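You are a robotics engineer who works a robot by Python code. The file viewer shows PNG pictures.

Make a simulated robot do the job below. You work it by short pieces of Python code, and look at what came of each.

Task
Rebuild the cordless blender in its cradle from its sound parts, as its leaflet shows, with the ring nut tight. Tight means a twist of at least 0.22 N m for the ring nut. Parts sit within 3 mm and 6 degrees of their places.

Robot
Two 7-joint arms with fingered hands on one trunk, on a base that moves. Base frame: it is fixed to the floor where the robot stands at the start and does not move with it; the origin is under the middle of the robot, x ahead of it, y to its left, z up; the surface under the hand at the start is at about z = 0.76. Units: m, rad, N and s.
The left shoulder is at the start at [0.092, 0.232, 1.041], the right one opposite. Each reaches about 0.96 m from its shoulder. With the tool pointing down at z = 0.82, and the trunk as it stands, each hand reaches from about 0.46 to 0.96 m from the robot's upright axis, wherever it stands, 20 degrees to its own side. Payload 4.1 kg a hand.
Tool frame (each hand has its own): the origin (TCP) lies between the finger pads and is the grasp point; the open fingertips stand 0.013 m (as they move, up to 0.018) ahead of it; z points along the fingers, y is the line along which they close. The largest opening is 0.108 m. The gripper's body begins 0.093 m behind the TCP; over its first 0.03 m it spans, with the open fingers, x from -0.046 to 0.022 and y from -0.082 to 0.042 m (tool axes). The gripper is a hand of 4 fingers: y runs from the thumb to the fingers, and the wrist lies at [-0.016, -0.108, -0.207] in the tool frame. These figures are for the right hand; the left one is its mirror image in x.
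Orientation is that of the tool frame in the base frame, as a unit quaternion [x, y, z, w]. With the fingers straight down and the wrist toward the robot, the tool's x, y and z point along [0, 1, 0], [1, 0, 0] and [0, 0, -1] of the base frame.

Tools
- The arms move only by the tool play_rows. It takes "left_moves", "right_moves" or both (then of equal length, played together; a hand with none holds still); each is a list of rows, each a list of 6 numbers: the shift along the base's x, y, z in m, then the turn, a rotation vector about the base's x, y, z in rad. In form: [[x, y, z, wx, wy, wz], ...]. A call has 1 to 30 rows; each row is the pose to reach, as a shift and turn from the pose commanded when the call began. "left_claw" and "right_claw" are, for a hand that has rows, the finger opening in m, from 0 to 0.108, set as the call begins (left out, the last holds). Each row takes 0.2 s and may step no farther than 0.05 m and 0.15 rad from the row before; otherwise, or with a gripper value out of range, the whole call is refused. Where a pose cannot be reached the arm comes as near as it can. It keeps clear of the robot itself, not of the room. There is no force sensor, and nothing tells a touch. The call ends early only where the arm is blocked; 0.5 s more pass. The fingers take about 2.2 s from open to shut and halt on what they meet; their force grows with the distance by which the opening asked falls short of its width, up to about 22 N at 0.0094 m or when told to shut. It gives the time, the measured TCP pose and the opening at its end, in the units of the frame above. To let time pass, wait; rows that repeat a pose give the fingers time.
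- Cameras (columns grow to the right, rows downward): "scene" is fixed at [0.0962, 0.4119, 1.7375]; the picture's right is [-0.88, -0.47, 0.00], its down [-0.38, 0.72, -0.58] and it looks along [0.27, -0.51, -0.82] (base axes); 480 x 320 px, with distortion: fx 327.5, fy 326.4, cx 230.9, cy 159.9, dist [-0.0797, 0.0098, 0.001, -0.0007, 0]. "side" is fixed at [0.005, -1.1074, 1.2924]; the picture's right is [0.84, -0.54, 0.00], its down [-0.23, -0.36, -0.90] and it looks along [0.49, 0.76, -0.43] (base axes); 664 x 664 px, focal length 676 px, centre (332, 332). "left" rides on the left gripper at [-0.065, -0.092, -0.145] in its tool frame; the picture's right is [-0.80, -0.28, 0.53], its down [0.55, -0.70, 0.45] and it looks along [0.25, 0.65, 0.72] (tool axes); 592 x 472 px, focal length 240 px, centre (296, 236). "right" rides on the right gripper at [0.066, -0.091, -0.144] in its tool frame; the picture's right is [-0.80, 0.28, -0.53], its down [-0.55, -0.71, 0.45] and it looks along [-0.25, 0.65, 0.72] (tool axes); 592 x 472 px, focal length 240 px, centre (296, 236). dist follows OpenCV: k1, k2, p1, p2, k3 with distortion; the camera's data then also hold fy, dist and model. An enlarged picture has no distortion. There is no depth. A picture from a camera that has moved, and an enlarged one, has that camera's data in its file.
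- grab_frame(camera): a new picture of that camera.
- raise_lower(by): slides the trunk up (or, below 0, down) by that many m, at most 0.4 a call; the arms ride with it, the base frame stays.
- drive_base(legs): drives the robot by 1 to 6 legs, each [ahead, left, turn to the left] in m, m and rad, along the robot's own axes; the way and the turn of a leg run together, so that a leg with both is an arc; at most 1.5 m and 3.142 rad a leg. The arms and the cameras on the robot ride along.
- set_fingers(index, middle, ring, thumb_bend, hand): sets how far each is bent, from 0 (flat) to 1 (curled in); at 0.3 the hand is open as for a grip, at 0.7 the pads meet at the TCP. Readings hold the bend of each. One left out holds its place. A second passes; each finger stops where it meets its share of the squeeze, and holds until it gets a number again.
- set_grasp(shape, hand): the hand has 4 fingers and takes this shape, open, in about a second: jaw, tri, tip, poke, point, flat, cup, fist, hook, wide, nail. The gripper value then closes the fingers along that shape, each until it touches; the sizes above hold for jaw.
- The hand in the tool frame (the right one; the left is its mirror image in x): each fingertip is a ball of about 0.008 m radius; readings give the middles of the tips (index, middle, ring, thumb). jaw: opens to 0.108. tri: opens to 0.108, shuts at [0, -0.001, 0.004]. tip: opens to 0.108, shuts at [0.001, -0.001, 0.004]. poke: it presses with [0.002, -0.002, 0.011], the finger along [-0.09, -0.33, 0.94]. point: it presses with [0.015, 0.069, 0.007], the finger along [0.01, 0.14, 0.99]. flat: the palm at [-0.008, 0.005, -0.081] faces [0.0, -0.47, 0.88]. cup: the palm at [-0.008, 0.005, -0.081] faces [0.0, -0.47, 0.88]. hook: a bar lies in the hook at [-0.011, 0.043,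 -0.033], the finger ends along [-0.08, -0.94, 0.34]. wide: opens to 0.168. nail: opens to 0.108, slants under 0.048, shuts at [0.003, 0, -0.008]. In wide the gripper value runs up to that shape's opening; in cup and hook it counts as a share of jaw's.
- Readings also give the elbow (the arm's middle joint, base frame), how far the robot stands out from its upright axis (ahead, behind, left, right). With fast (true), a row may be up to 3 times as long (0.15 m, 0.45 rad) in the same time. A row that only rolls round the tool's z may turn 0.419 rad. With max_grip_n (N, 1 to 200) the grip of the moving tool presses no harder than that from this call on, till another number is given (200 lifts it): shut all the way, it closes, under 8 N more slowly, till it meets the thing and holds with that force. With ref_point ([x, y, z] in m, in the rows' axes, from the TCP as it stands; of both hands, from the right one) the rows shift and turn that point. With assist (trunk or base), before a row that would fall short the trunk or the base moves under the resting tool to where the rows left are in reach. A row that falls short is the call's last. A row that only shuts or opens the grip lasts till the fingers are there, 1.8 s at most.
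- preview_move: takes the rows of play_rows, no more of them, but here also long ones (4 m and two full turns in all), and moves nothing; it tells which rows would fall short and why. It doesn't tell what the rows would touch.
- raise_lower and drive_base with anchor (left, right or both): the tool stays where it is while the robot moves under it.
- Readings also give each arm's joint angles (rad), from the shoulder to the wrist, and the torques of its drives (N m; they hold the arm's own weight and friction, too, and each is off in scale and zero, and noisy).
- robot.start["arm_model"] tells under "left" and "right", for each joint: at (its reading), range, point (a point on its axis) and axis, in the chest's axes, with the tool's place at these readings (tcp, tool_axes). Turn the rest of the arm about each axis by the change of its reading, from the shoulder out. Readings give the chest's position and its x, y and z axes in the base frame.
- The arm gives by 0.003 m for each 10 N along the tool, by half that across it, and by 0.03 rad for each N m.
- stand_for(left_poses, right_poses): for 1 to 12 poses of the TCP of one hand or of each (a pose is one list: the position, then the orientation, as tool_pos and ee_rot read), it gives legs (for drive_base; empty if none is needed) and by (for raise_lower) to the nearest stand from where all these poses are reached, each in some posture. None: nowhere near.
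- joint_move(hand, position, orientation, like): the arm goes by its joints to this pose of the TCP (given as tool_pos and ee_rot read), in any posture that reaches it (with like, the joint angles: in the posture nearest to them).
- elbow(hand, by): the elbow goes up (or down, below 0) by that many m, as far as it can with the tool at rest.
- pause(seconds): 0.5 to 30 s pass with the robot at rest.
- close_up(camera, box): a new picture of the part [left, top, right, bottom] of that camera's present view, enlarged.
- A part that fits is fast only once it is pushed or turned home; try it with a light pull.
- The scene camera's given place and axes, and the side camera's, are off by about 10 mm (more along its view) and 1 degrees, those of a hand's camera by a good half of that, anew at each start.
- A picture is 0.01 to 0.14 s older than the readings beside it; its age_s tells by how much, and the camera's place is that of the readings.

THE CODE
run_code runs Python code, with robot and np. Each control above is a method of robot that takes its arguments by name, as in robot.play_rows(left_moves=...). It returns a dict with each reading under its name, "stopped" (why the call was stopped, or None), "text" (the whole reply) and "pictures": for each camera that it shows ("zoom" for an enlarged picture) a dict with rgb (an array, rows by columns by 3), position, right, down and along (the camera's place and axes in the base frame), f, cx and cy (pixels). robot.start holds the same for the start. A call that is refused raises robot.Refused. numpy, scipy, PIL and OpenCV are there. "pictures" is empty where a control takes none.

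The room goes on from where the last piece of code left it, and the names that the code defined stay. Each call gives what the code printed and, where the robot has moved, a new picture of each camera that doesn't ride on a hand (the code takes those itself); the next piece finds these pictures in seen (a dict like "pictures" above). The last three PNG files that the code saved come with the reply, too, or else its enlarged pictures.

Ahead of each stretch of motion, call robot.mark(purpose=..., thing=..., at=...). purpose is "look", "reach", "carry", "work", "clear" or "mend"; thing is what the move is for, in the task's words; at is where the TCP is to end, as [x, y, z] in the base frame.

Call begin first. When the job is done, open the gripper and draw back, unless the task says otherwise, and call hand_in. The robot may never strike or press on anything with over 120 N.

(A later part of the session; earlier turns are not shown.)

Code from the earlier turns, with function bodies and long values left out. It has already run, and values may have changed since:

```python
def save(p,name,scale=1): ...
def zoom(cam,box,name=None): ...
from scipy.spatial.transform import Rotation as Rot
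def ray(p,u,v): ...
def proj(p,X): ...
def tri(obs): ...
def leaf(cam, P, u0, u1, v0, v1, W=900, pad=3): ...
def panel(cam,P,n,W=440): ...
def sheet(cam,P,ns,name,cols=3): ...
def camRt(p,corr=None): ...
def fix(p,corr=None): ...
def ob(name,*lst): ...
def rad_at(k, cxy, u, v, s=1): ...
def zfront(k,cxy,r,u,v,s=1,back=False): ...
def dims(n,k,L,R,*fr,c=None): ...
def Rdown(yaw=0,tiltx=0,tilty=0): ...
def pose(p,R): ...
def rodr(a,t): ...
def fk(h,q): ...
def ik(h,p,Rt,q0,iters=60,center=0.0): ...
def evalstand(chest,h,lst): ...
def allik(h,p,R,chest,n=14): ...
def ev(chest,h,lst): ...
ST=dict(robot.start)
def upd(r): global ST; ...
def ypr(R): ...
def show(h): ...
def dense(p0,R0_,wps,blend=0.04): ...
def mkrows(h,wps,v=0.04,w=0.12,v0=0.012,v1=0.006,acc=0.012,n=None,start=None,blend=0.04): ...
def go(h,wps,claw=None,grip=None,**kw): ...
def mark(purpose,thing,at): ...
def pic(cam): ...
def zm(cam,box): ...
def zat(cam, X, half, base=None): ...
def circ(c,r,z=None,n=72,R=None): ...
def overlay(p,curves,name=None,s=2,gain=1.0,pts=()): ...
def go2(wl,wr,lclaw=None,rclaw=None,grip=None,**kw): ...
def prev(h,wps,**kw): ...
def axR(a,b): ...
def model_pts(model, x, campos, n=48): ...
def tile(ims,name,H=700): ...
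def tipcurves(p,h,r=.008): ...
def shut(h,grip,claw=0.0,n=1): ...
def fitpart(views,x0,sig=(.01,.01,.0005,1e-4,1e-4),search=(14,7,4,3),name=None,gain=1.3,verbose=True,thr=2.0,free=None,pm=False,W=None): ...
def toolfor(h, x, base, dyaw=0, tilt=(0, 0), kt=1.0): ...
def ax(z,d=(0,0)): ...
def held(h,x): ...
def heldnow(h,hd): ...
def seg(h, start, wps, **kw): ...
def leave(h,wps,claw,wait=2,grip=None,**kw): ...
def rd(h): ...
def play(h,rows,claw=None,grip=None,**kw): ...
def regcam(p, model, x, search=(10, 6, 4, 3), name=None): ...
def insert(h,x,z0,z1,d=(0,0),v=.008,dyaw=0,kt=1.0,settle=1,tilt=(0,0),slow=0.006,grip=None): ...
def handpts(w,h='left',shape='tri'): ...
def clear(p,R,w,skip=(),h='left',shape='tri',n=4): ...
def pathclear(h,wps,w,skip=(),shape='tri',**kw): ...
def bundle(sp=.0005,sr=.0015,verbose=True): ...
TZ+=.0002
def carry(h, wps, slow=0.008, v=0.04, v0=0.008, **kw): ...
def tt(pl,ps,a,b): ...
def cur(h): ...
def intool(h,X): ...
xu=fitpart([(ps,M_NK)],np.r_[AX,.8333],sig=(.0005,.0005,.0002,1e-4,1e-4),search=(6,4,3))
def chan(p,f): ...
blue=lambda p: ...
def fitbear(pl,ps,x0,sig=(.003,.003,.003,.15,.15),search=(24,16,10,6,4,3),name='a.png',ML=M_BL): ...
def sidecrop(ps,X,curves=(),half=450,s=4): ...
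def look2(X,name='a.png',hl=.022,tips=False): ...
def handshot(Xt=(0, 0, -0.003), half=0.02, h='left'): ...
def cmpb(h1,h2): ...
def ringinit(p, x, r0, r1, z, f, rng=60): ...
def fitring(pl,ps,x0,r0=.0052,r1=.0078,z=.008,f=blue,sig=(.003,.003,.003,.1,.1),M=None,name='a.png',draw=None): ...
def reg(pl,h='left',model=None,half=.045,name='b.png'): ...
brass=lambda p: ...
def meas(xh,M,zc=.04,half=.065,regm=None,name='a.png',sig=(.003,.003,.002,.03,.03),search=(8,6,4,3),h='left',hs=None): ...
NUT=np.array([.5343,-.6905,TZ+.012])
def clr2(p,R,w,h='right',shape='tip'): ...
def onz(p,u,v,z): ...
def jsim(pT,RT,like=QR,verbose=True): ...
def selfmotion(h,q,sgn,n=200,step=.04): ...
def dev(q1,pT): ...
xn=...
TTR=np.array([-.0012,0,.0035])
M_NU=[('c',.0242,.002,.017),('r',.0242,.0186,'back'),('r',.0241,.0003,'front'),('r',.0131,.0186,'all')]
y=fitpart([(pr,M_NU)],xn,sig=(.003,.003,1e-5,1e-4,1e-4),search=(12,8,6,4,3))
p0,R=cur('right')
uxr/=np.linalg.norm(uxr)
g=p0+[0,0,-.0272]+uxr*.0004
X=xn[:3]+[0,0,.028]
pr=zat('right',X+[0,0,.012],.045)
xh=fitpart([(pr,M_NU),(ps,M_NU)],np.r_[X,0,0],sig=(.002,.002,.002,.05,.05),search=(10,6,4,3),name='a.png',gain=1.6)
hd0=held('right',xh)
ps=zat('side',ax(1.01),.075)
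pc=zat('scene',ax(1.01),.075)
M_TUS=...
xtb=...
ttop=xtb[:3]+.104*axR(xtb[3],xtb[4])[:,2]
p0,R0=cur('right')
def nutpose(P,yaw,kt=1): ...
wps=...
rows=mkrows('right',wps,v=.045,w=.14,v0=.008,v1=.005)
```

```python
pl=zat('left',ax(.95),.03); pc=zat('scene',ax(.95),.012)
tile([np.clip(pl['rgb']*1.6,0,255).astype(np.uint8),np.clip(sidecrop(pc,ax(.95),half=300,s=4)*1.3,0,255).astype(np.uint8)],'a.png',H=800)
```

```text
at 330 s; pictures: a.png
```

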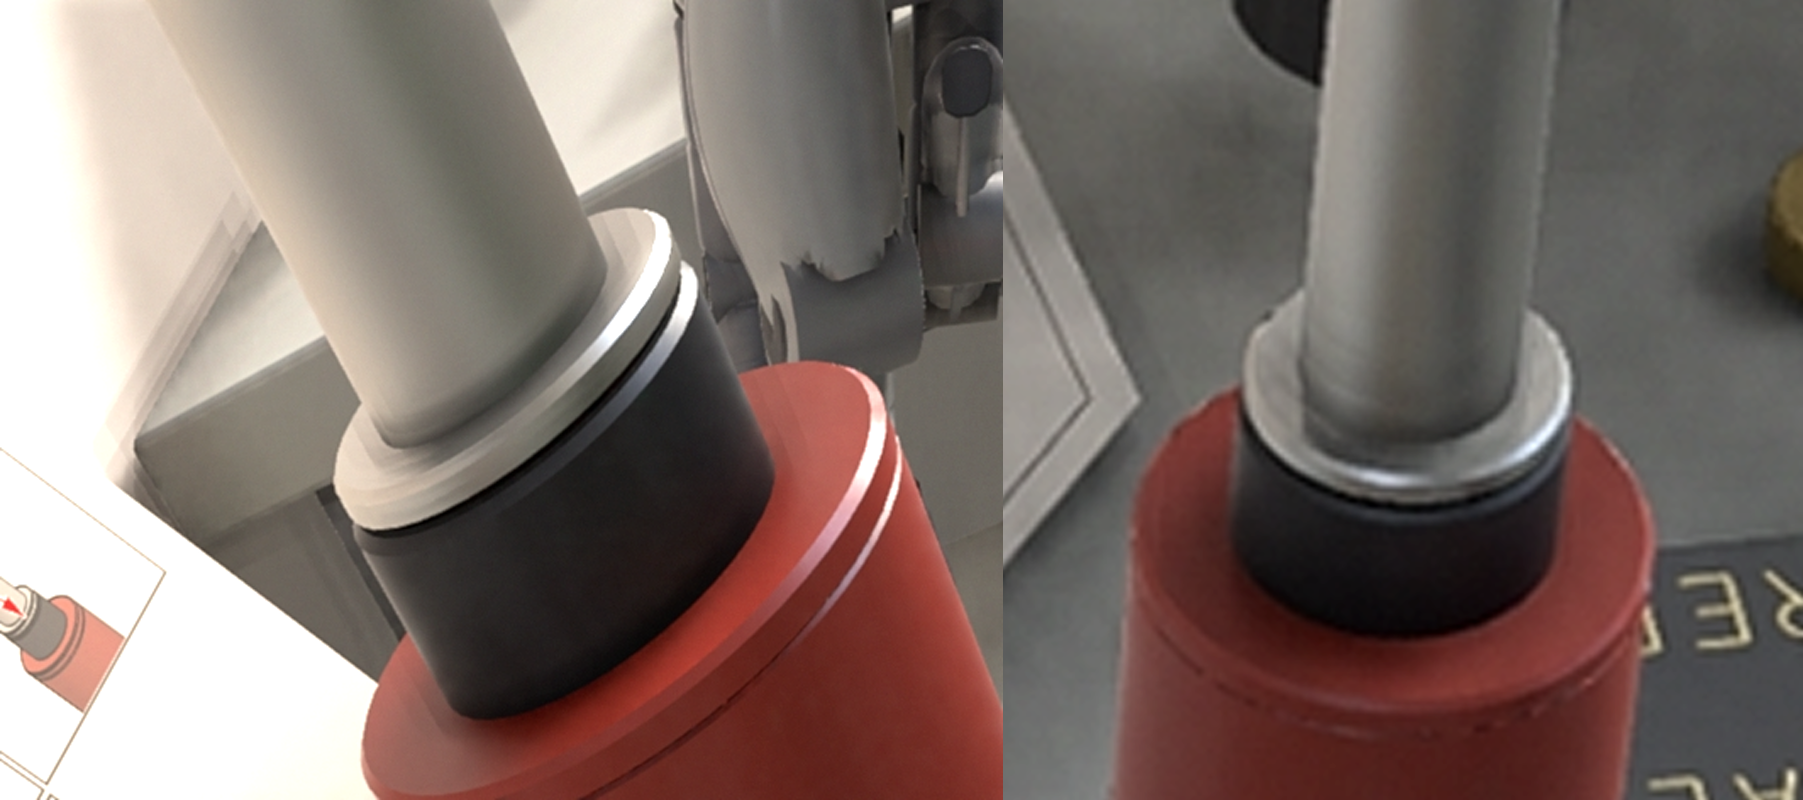

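```python
ttop=np.array([.4283,-.4385,1.0537])
wps=[nutpose([.528,-.688,.93],-62)+(.06,),nutpose([.495,-.65,1.07],-15)+(.06,),nutpose([.445,-.52,1.122],45)+(.05,),nutpose(np.r_[ttop[:2],1.122],70)+(.012,),nutpose(np.r_[ttop[:2],1.100],70)]
rows=mkrows('right',wps,v=.04,w=.125,v0=.008,v1=.005); print(len(rows))
play('right',rows); show('right'); print(ST['right_fingertips'])
xh=heldnow('right',hd0)
pr=zat('right',xh[:3]+[0,0,-.01],.06); pc=zat('scene',xh[:3]+[0,0,-.01],.05); ps=zat('side',xh[:3],.06)
tile([overlay(p,[model_pts(M_NU,xh,fix(p)['position'])[0],(model_pts(M_TUS,xtb,fix(p)['position'])[0],1)],s=1.5,gain=1.3) for p in (pr,pc,ps)],'a.png')
```

```text
26
  read-cmd mm [0.4 1.2 0.3] mrad [-0.3 -2.8 -0.3]
right t 336.1 [ 0.4281 -0.4364  1.1159] ypr [70.    0.06 24.19] w 0.0423 tip q [ 1.36  1.02 -0.67  1.54  2.17 -1.58 -0.1 ] elb [0.208, -0.7319, 1.1599]
[[0.0007, 0.0269, 0.0038], [-0.0104, -0.0027, -0.0632], [-0.0275, -0.0049, -0.0708], [-0.0032, -0.0309, 0.003]]
at 336 s; pictures: scene, side, a.png
```

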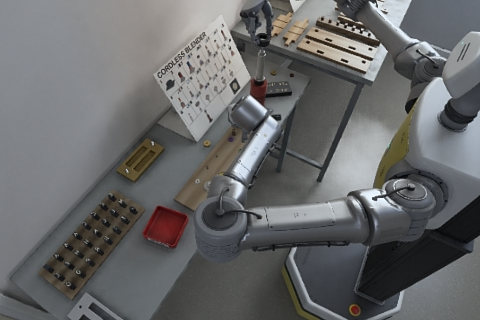

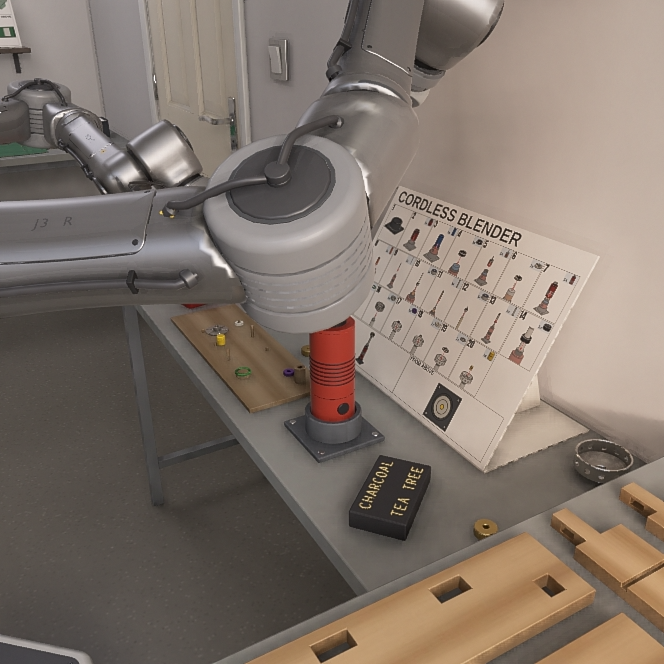

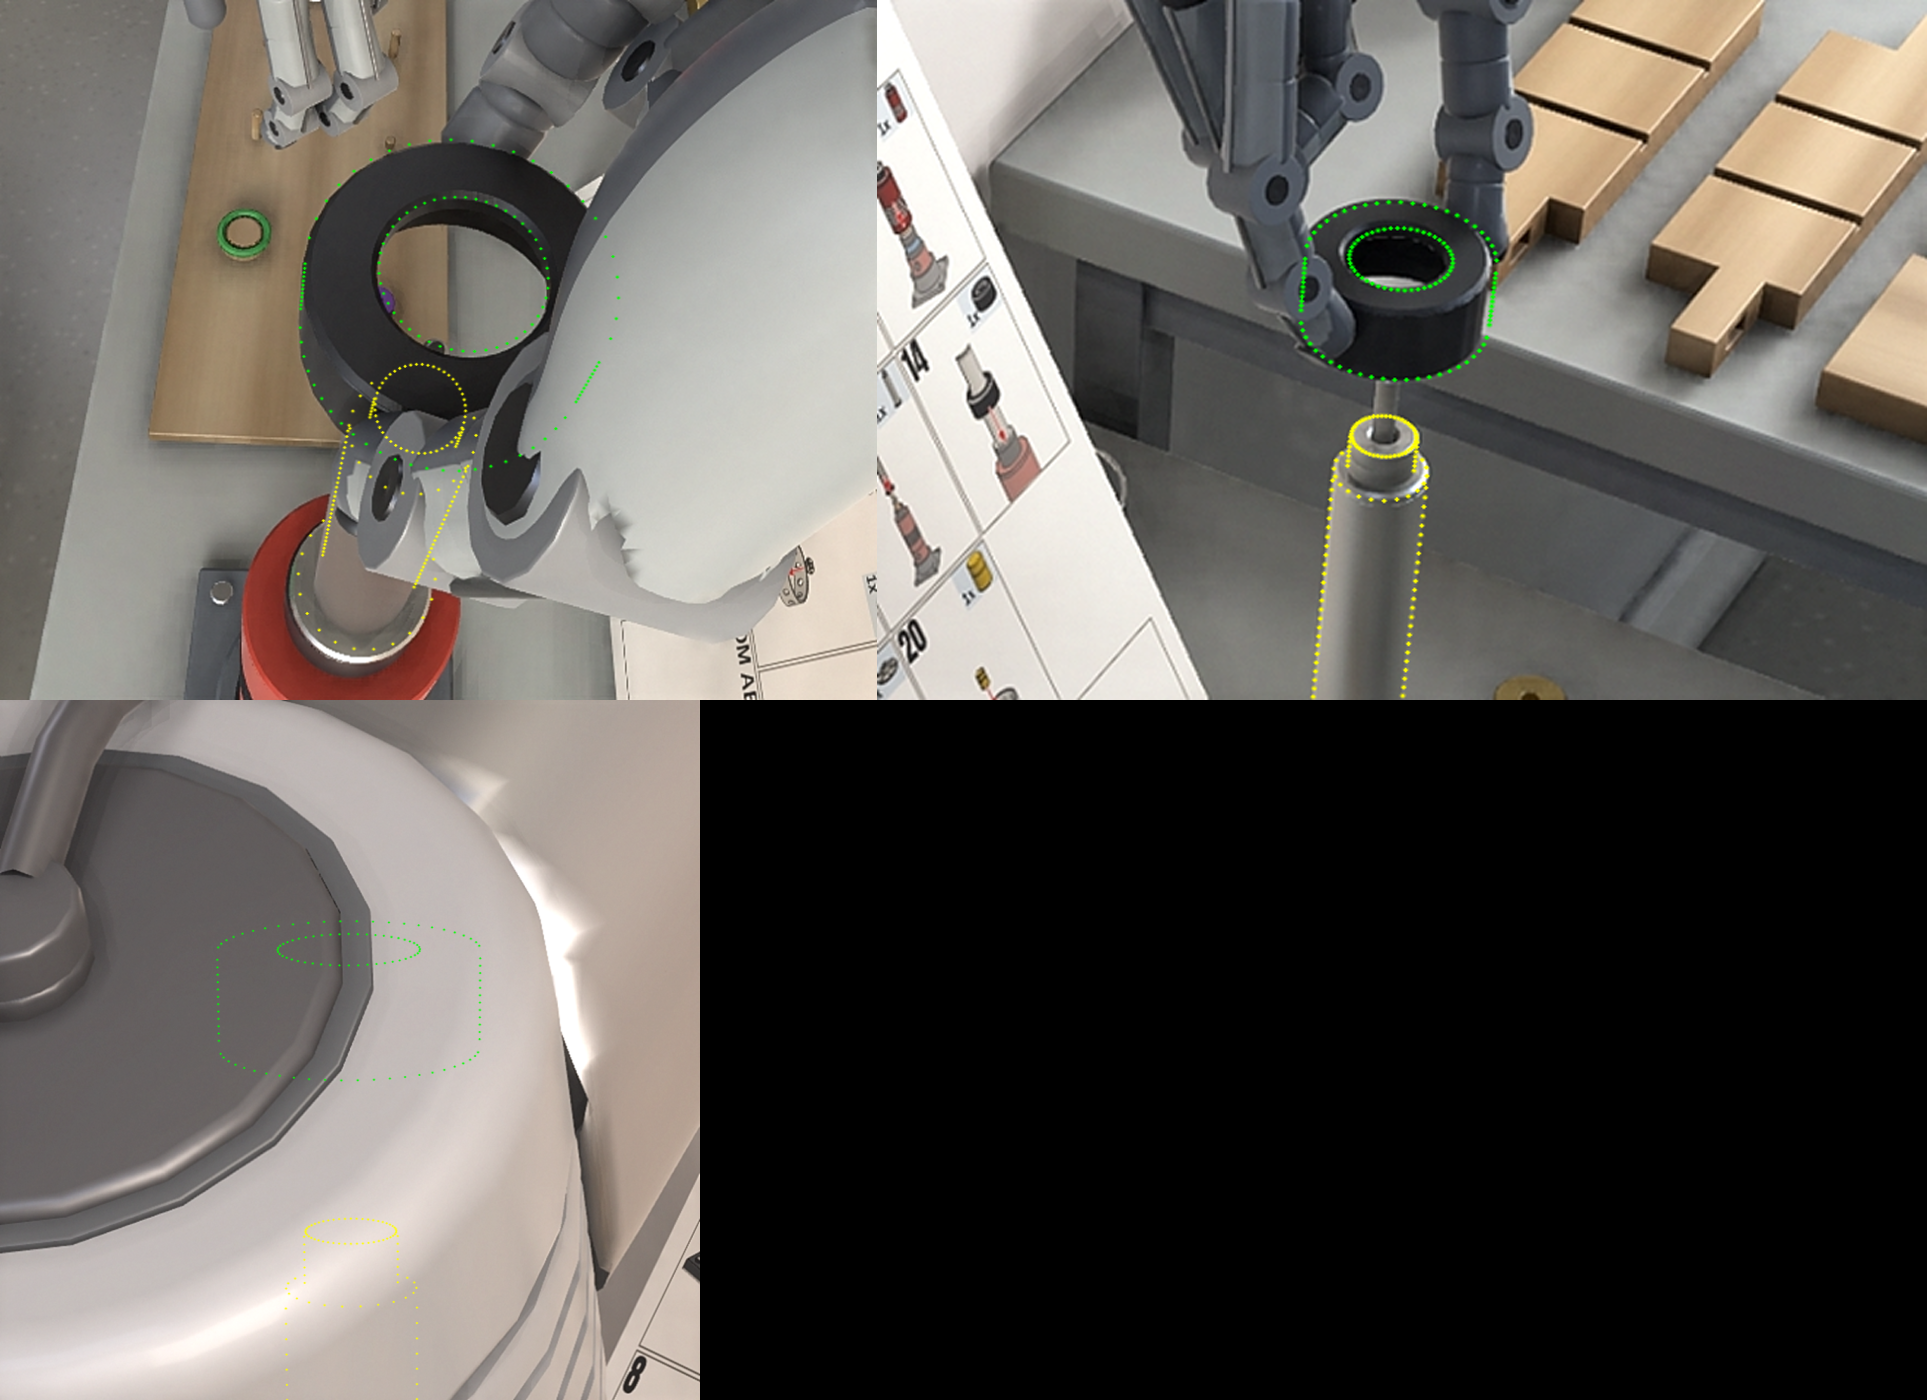

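```python
w=toolfor('right',xh,np.r_[ttop[:2],1.0445],kt=0); w0=(w[0]+[0,0,.006],w[1])
rows=mkrows('right',[w0],v=.012,v0=.005,v1=.002,acc=.004)+seg('right',w0,[w],v=.002,v0=.002,v1=.002)
play('right',rows); show('right'); TQ=[(70,1.0445,np.array(ST['right_joint angles']),np.array(ST['right_joint torques']))]
xh=heldnow('right',hd0)
M_TT=[('r',.0086,.115,'all'),('c',.0029,.117,.133),('c',.00215,.136,.143)]
M_NT=[('r',.0242,.0186,'back'),('r',.0131,.0183,'all'),('r',.0238,.019,(-150,-20))]
def nutmeas(xh,name='a.png'):
    pr=zat('right',xh[:3]+[0,0,.018],.036); pc=zat('scene',xh[:3]+[0,0,.01],.04)
    regcam(pr,M_TT,xtb,search=(12,8,5,3))
    y=fitpart([(pr,M_NU[:2]+M_NU[3:]),(pc,M_NU)],xh,sig=(.002,.002,.002,.03,.03),search=(10,6,4,3))
    tile([overlay(p,[model_pts(M_NU,y,fix(p)['position'])[0],(model_pts(M_TT,xtb,fix(p)['position'])[0],1)],s=1.5,gain=1.5) for p in (pr,pc)],name); return y
xh=nutmeas(xh); print(xh[:2]-xtb[:2])
```

```text
read-cmd mm [-0.2  1.2 -0.1] mrad [-0.3 -2.8 -0.3]
right t 338.8 [ 0.4281 -0.4364  1.0604] ypr [70.    0.06 24.19] w 0.0423 tip q [ 1.29  1.04 -0.71  1.6   2.15 -1.5  -0.15] elb [0.2025, -0.7404, 1.1343]
  cam shift mm [-0.42  1.22 -0.63]
fit [ 0.4294 -0.4375  1.0454] tilt deg [-0.41 -0.27] med px [('right', 0.54, 74), ('scene', 0.53, 120)]
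[0.0013 0.0016]
at 339 s; pictures: scene, side, a.png
```

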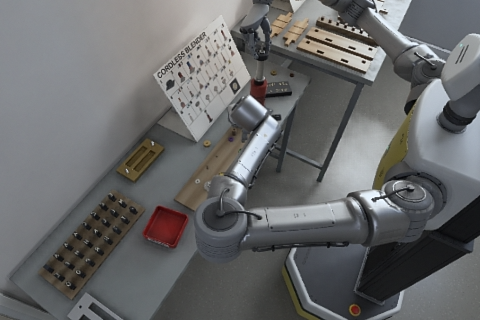

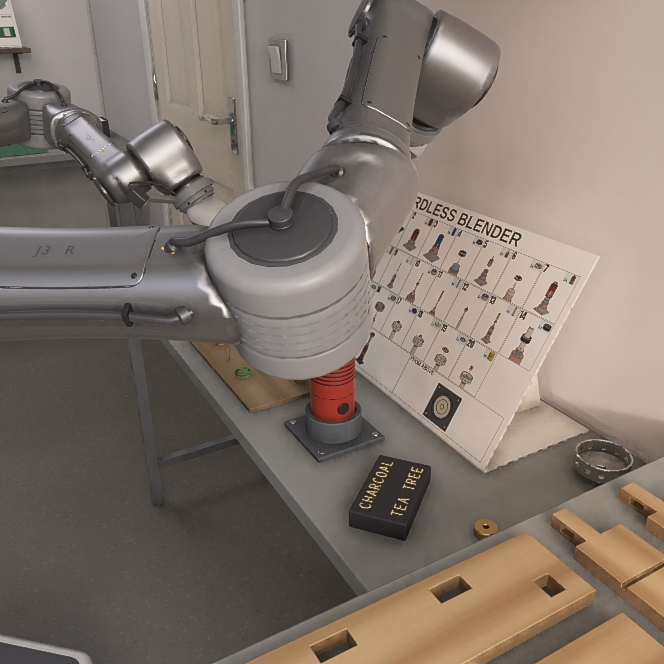

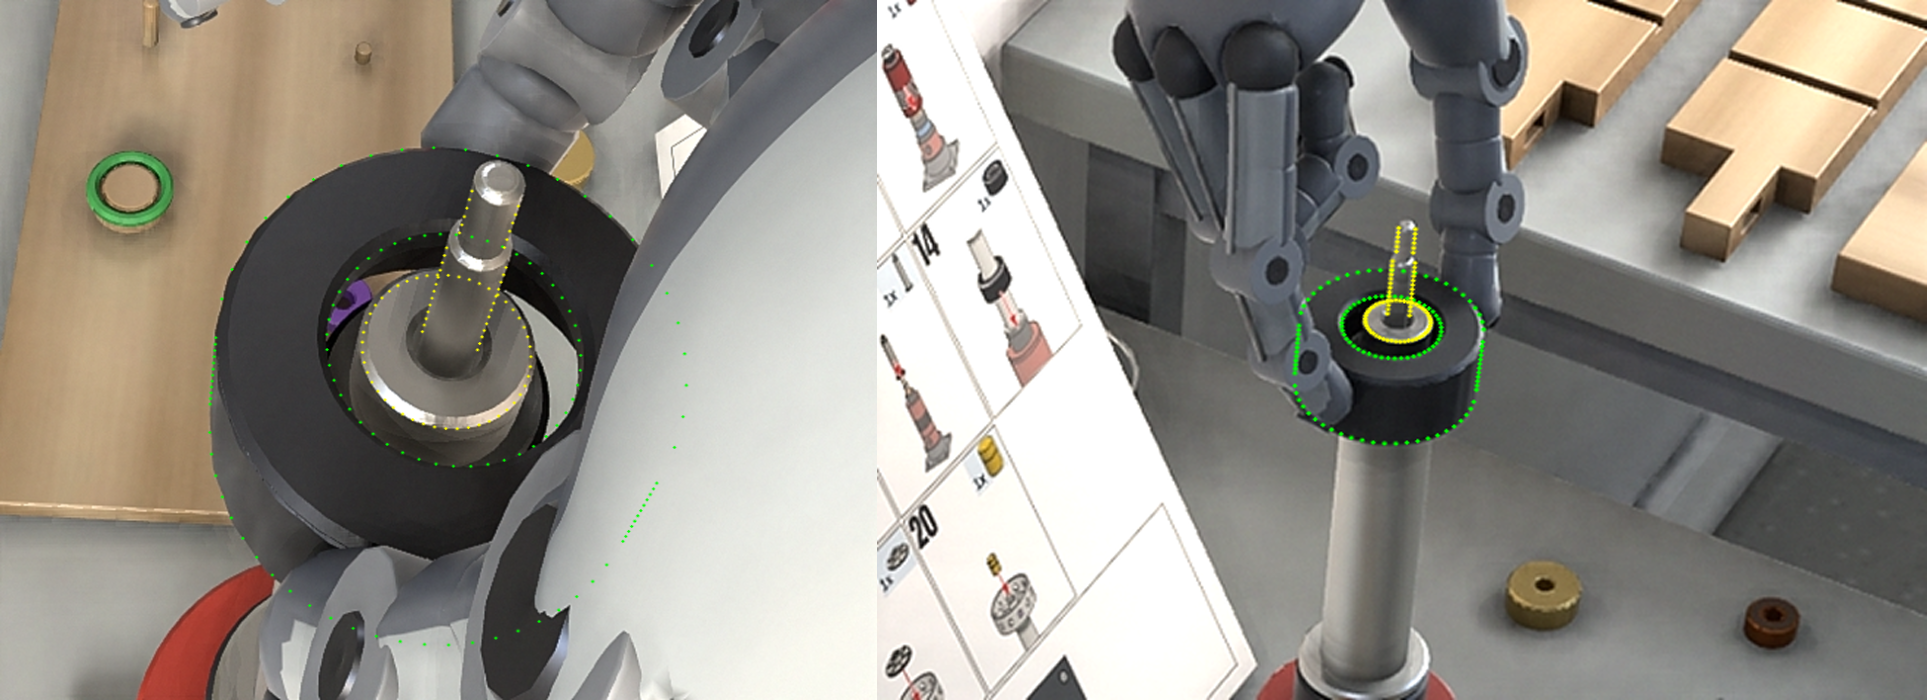

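```python
hd0=held('right',xh)
play('right',[[-.0007,-.0009,-.001,0,0,0],[-.0012,-.0014,-.002,0,0,0],[-.0012,-.0014,-.003,0,0,0]])
xh=nutmeas(heldnow('right',hd0)); print(xh[:2]-xtb[:2])
```

```text
read-cmd mm [ 1.4 -0.5  0.5] mrad [-0.3 -2.8 -0.3]
  cam shift mm [-0.89  0.71 -0.06]
fit [ 0.4286 -0.4399  1.0417] tilt deg [-0.79 -0.33] med px [('right', 1.51, 72), ('scene', 0.65, 120)]
[ 0.0004 -0.0009]
at 340 s; pictures: scene, side, a.png
```

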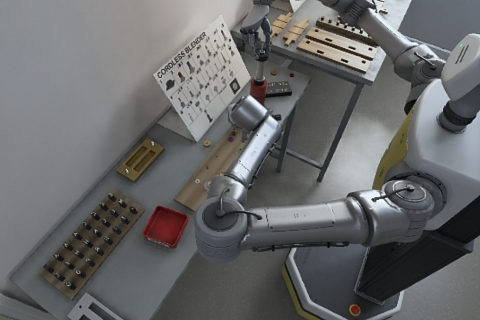

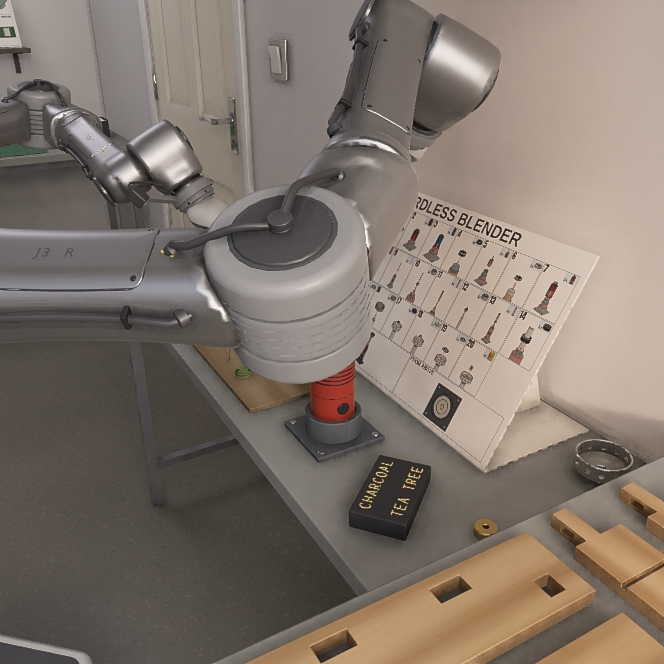

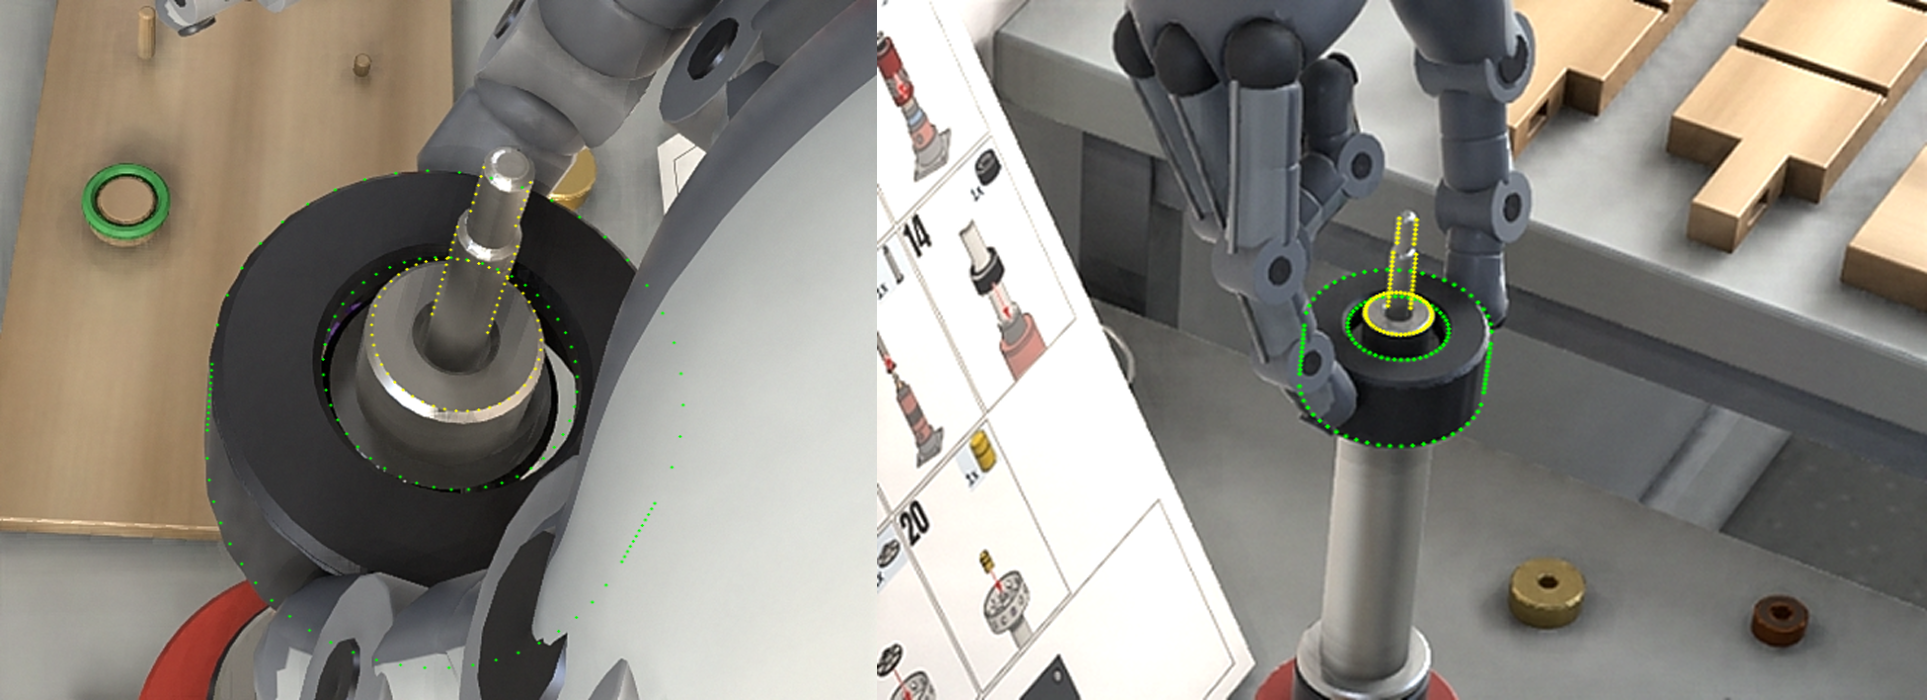

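```python
d=[-.0004,.0004]
play('right',[[d[0],d[1],z,0,0,0] for z in (-.0007,-.002,-.0035,-.005,-.007,-.009,-.012,-.015)]); show('right'); print(ST['right_joint torques'])
hd0=held('right',xh+[0,0,0,0,0]) if False else hd0
xh=nutmeas(heldnow('right',hd0)); print(xh[:2]-xtb[:2], held('right',xh))
```

```text
read-cmd mm [-0.3 -1.2 -0.6] mrad [-0.3 -2.8 -0.3]
right t 342.0 [ 0.4265 -0.4374  1.0424] ypr [70.    0.06 24.19] w 0.0423 tip q [ 1.25  1.04 -0.72  1.62  2.13 -1.48 -0.16] elb [0.1968, -0.745, 1.1241]
[24.65, 9.62, 9.77, 0.4, -0.02, 0.71, 0.04]
  cam shift mm [0.26 1.01 0.71]
fit [ 0.4278 -0.4396  1.0262] tilt deg [-0.51 -1.18] med px [('right', 0.88, 64), ('scene', 0.96, 117)]
[-0.0004 -0.0005] (array([-0.0085, -0.0016,  0.014 ]), array([ 0.4108, -0.0234, -0.9114]))
at 342 s; pictures: scene, side, a.png
```

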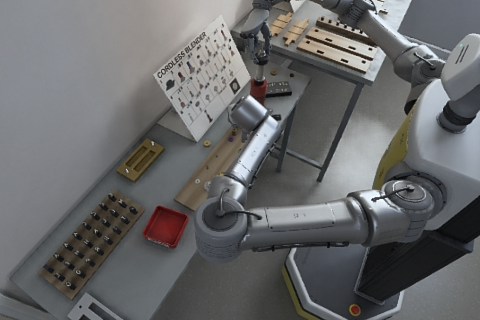

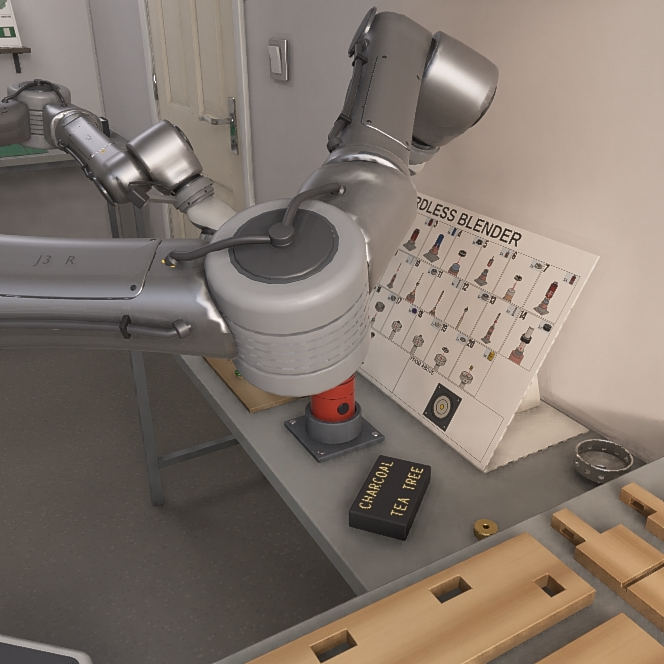

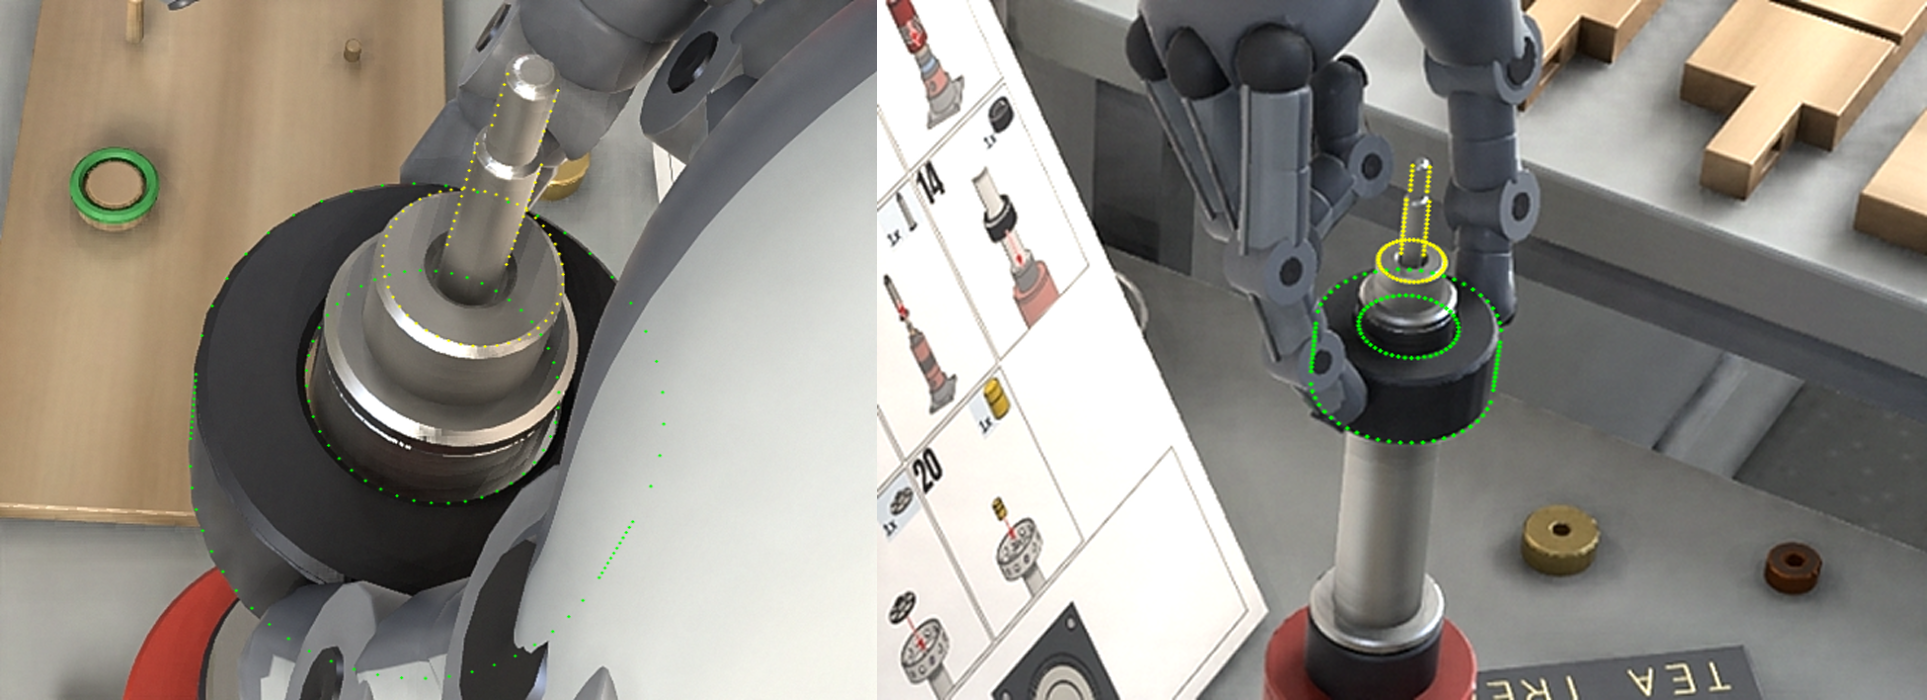

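```python
HN=np.array([-.0070,-.0017,.0144]); TILT=24.2
p0,R0=cur('right'); bias=(xh[:3]+[.0002,0,0])-(p0+R0@HN); print(bias)
NC=np.array([.4277,-.4388])
def npose(yaw,z,c=None):
    R=Rdown(yaw,0,TILT); c=NC if c is None else c
    return np.r_[c,z]-bias-R@HN,R
def nrows(lst):
    p0,R0=cur('right'); return [list(npose(*a)[0]-p0)+list(Rot.from_matrix(npose(*a)[1]@R0.T).as_rotvec()) for a in lst]
s=np.array([.03,.09,.18,.29,.41,.53,.65,.76,.85,.92,.96,.985,1.0])
lst=[(70+33*min(k/.92,1),1.026+(.9575-1.026)*k) for k in s]
print(robot.preview_move(right_moves=nrows(lst))['text'][:200])
play('right',nrows(lst)); show('right'); print(ST['right_joint torques'])
def nutlook(z,name='a.png',fit=True):
    pl=zat('left',ax(z+.005),.035); pc=zat('scene',ax(z+.005),.02); pr=zat('right',ax(z+.02),.05)
    y=np.r_[NC,z,0,0]
    if fit:
        regcam(pl,[('r',.0297,.0977,(-100,100)),('c',.03,.06,.094)],xu,search=(8,5,3))
        y=fitpart([(pl,M_NU[:3]),(pc,M_NU[:3])],y,sig=(.0015,.0015,.003,.02,.02),search=(12,8,6,4,3))
    tile([overlay(pl,[model_pts(M_NU[:3],y,fix(pl)['position'])[0]],s=1.5,gain=1.8),sidecrop(pc,ax(z+.01),[model_pts(M_NU[:3],y,fix(pc)['position'])[0]],half=330,s=4),overlay(pr,[],s=1.5,gain=1.4)],name); return y
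y=nutlook(.9575)
```

```text
[ 0.0017 -0.0004 -0.0003]
every row is in reach
right fingertips at the last pose, as now bent (base frame): [[0.417, -0.411, 0.971], [0.46, -0.432, 1.027], [0.479, -0.429, 1.028], [0.434, -0.467, 0.97]]
  read-cmd mm [1.3 0.6 0.2] mrad [-2.  -2.9  1.1]
right t 345.1 [ 0.4252 -0.4368  0.9738] ypr [103.    0.   24.2] w 0.0423 tip q [ 1.26  0.81 -0.74  1.36  2.15 -1.84 -0.67] elb [0.2468, -0.6768, 1.0869]
[27.33, 8.37, 8.87, 1.5, 0.27, 0.24, 0.01]
  cam shift mm [-0.52  0.01 -0.51]
fit [ 0.4289 -0.4386  0.9576] tilt deg [-0.92  1.01] med px [('left', 0.63, 51), ('scene', 0.59, 58)]
at 345 s; pictures: scene, side, a.png
```

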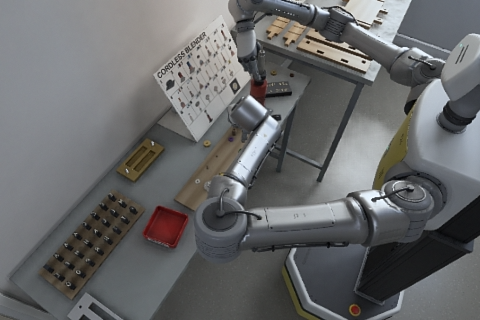

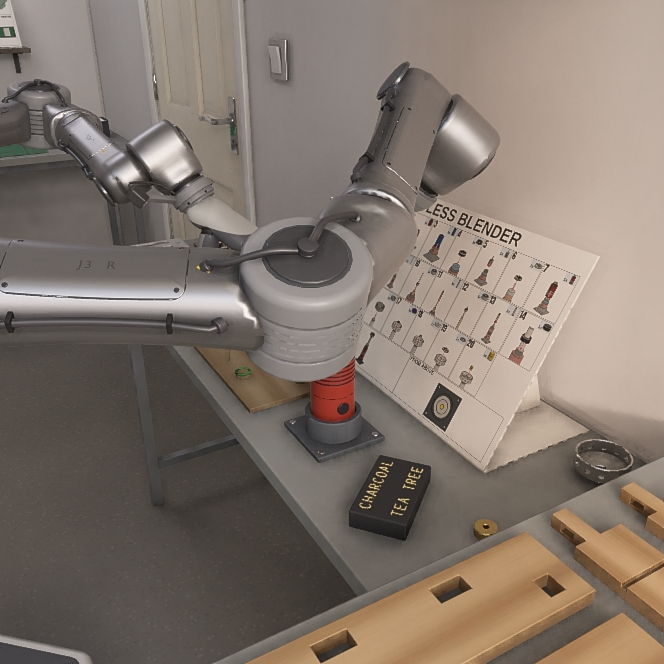

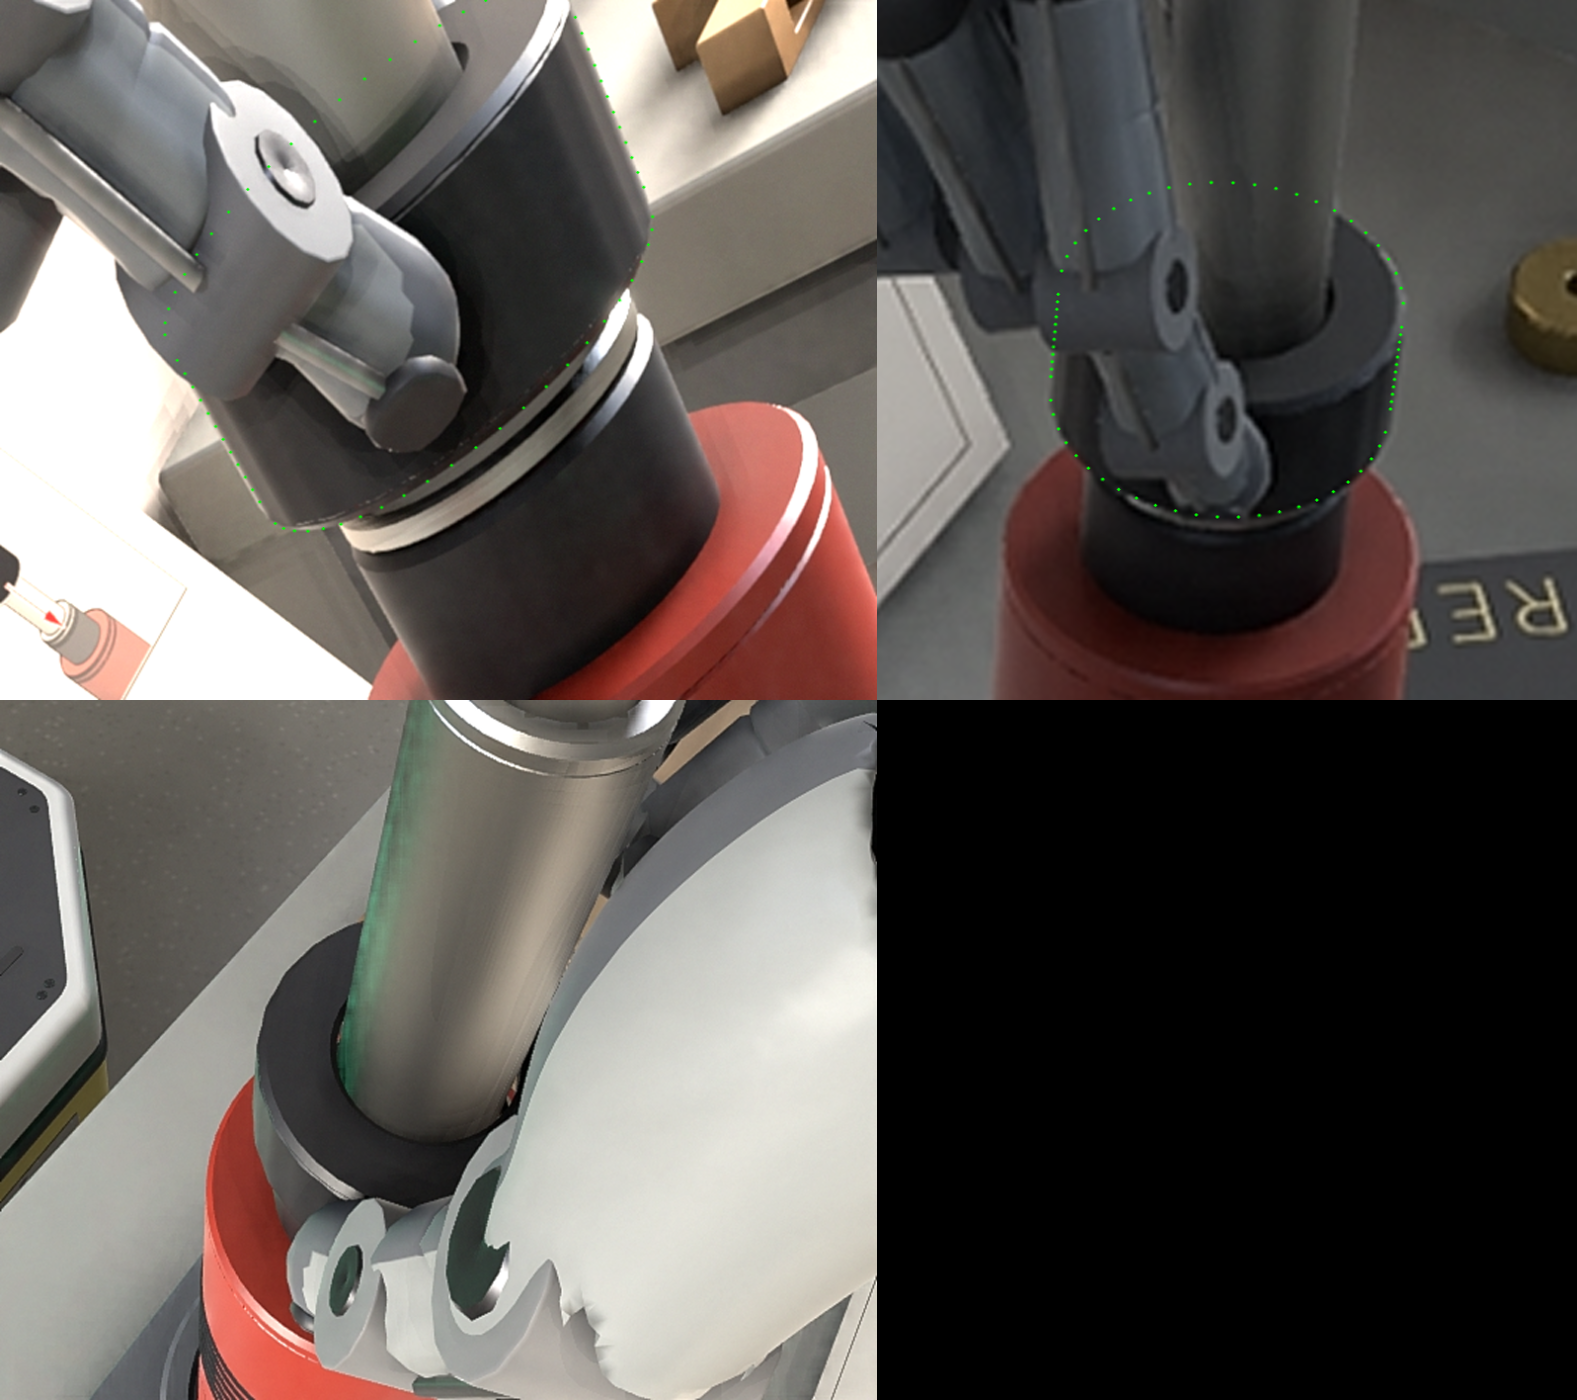

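```python
bias=bias+[.0008,-.0004,0]
play('right',nrows([(103,z) for z in (.9565,.955,.953,.951,.949,.947,.9455)])); show('right'); print(ST['right_joint torques'])
y=nutlook(.946)
```

```text
read-cmd mm [ 0.8  1.3 -1.1] mrad [-2.  -2.9  1.1]
right t 347.0 [ 0.4244 -0.4364  0.9618] ypr [103.    0.   24.2] w 0.0419 tip q [ 1.23  0.81 -0.76  1.38  2.13 -1.82 -0.69] elb [0.2434, -0.6774, 1.0874]
[27.27, 8.49, 8.91, 2.24, 0.45, 0.32, 0.02]
  cam shift mm [-0.43 -0.21 -0.43]
fit [ 0.4283 -0.4378  0.9455] tilt deg [-0.93  0.46] med px [('left', 0.78, 55), ('scene', 0.74, 60)]
at 347 s; pictures: scene, side, a.png
```

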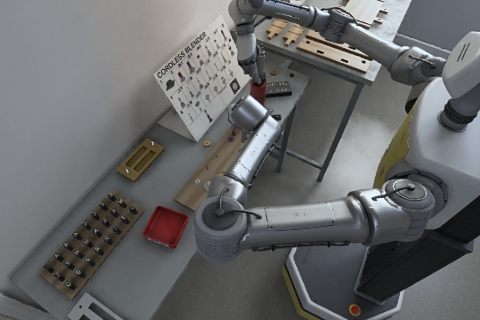

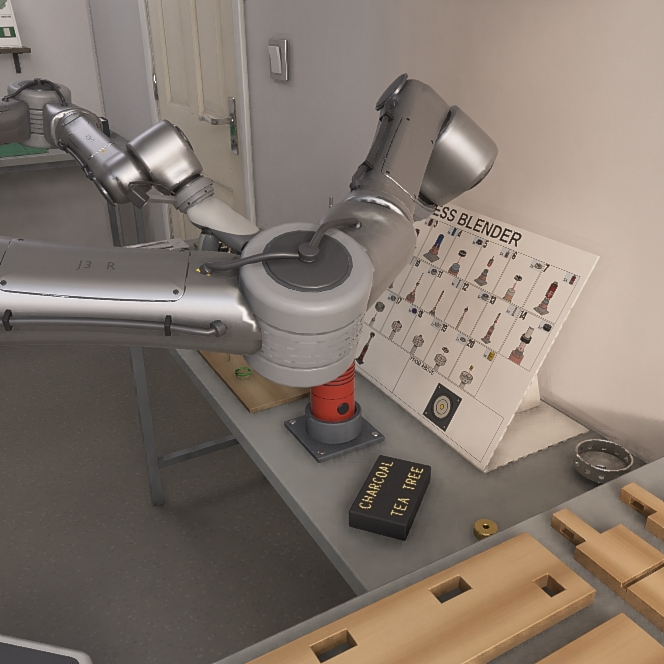

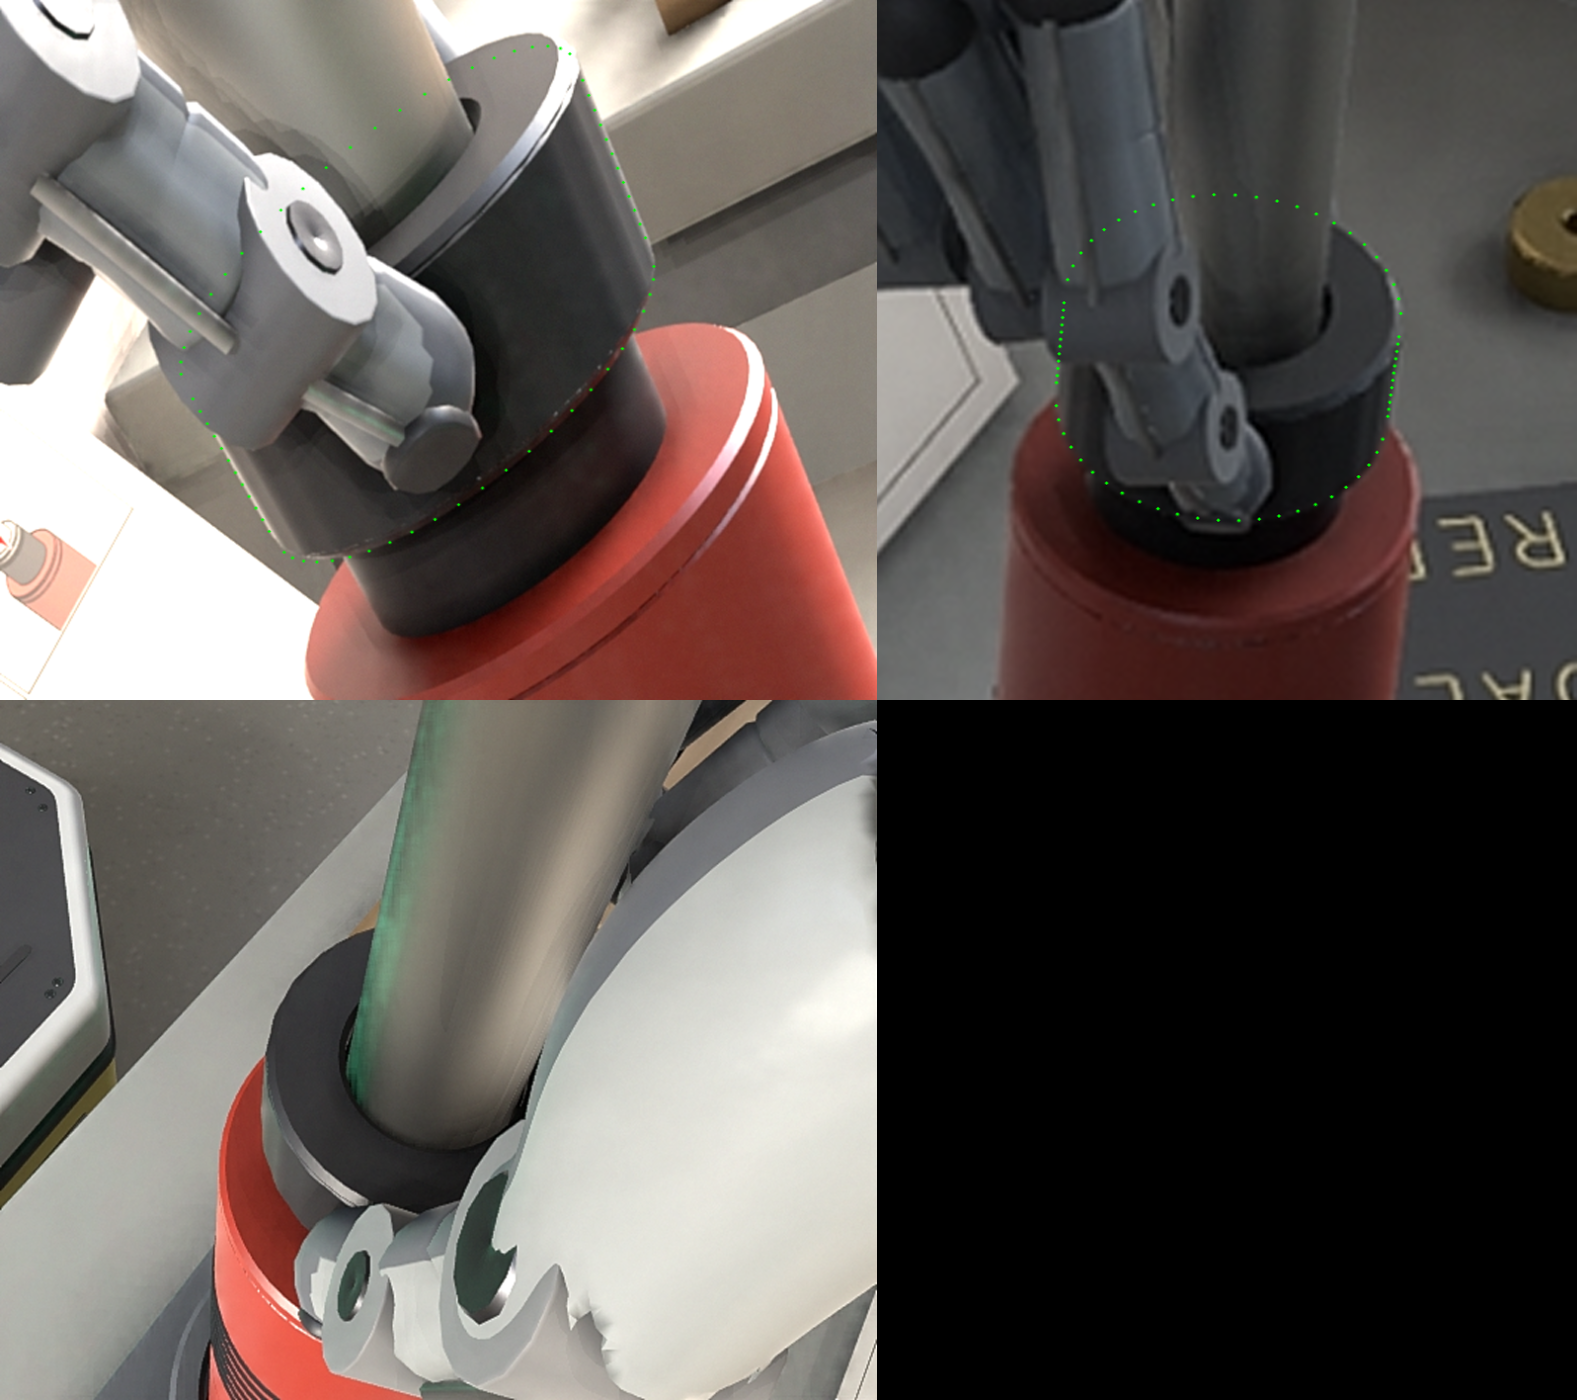

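```python
play('right',nrows([(103,z) for z in (.944,.9425,.941,.940)])); show('right'); print(ST['right_joint torques'])
y=nutlook(.941)
```

```text
read-cmd mm [0.6 1.3 3.3] mrad [-1.8 -4.9  1.1]
right t 348.3 [ 0.4244 -0.4364  0.9563] ypr [103.    0.   24.2] w 0.0422 tip q [ 1.23  0.8  -0.76  1.38  2.13 -1.82 -0.69] elb [0.2434, -0.6775, 1.0826]
[23.79, 6.0, 6.29, 1.48, -0.15, 0.45, -0.26]
  cam shift mm [-0.5  -0.54 -0.28]
fit [ 0.4286 -0.4387  0.9414] tilt deg [0.11 0.08] med px [('left', 0.38, 44), ('scene', 1.59, 61)]
at 348 s; pictures: scene, side, a.png
```

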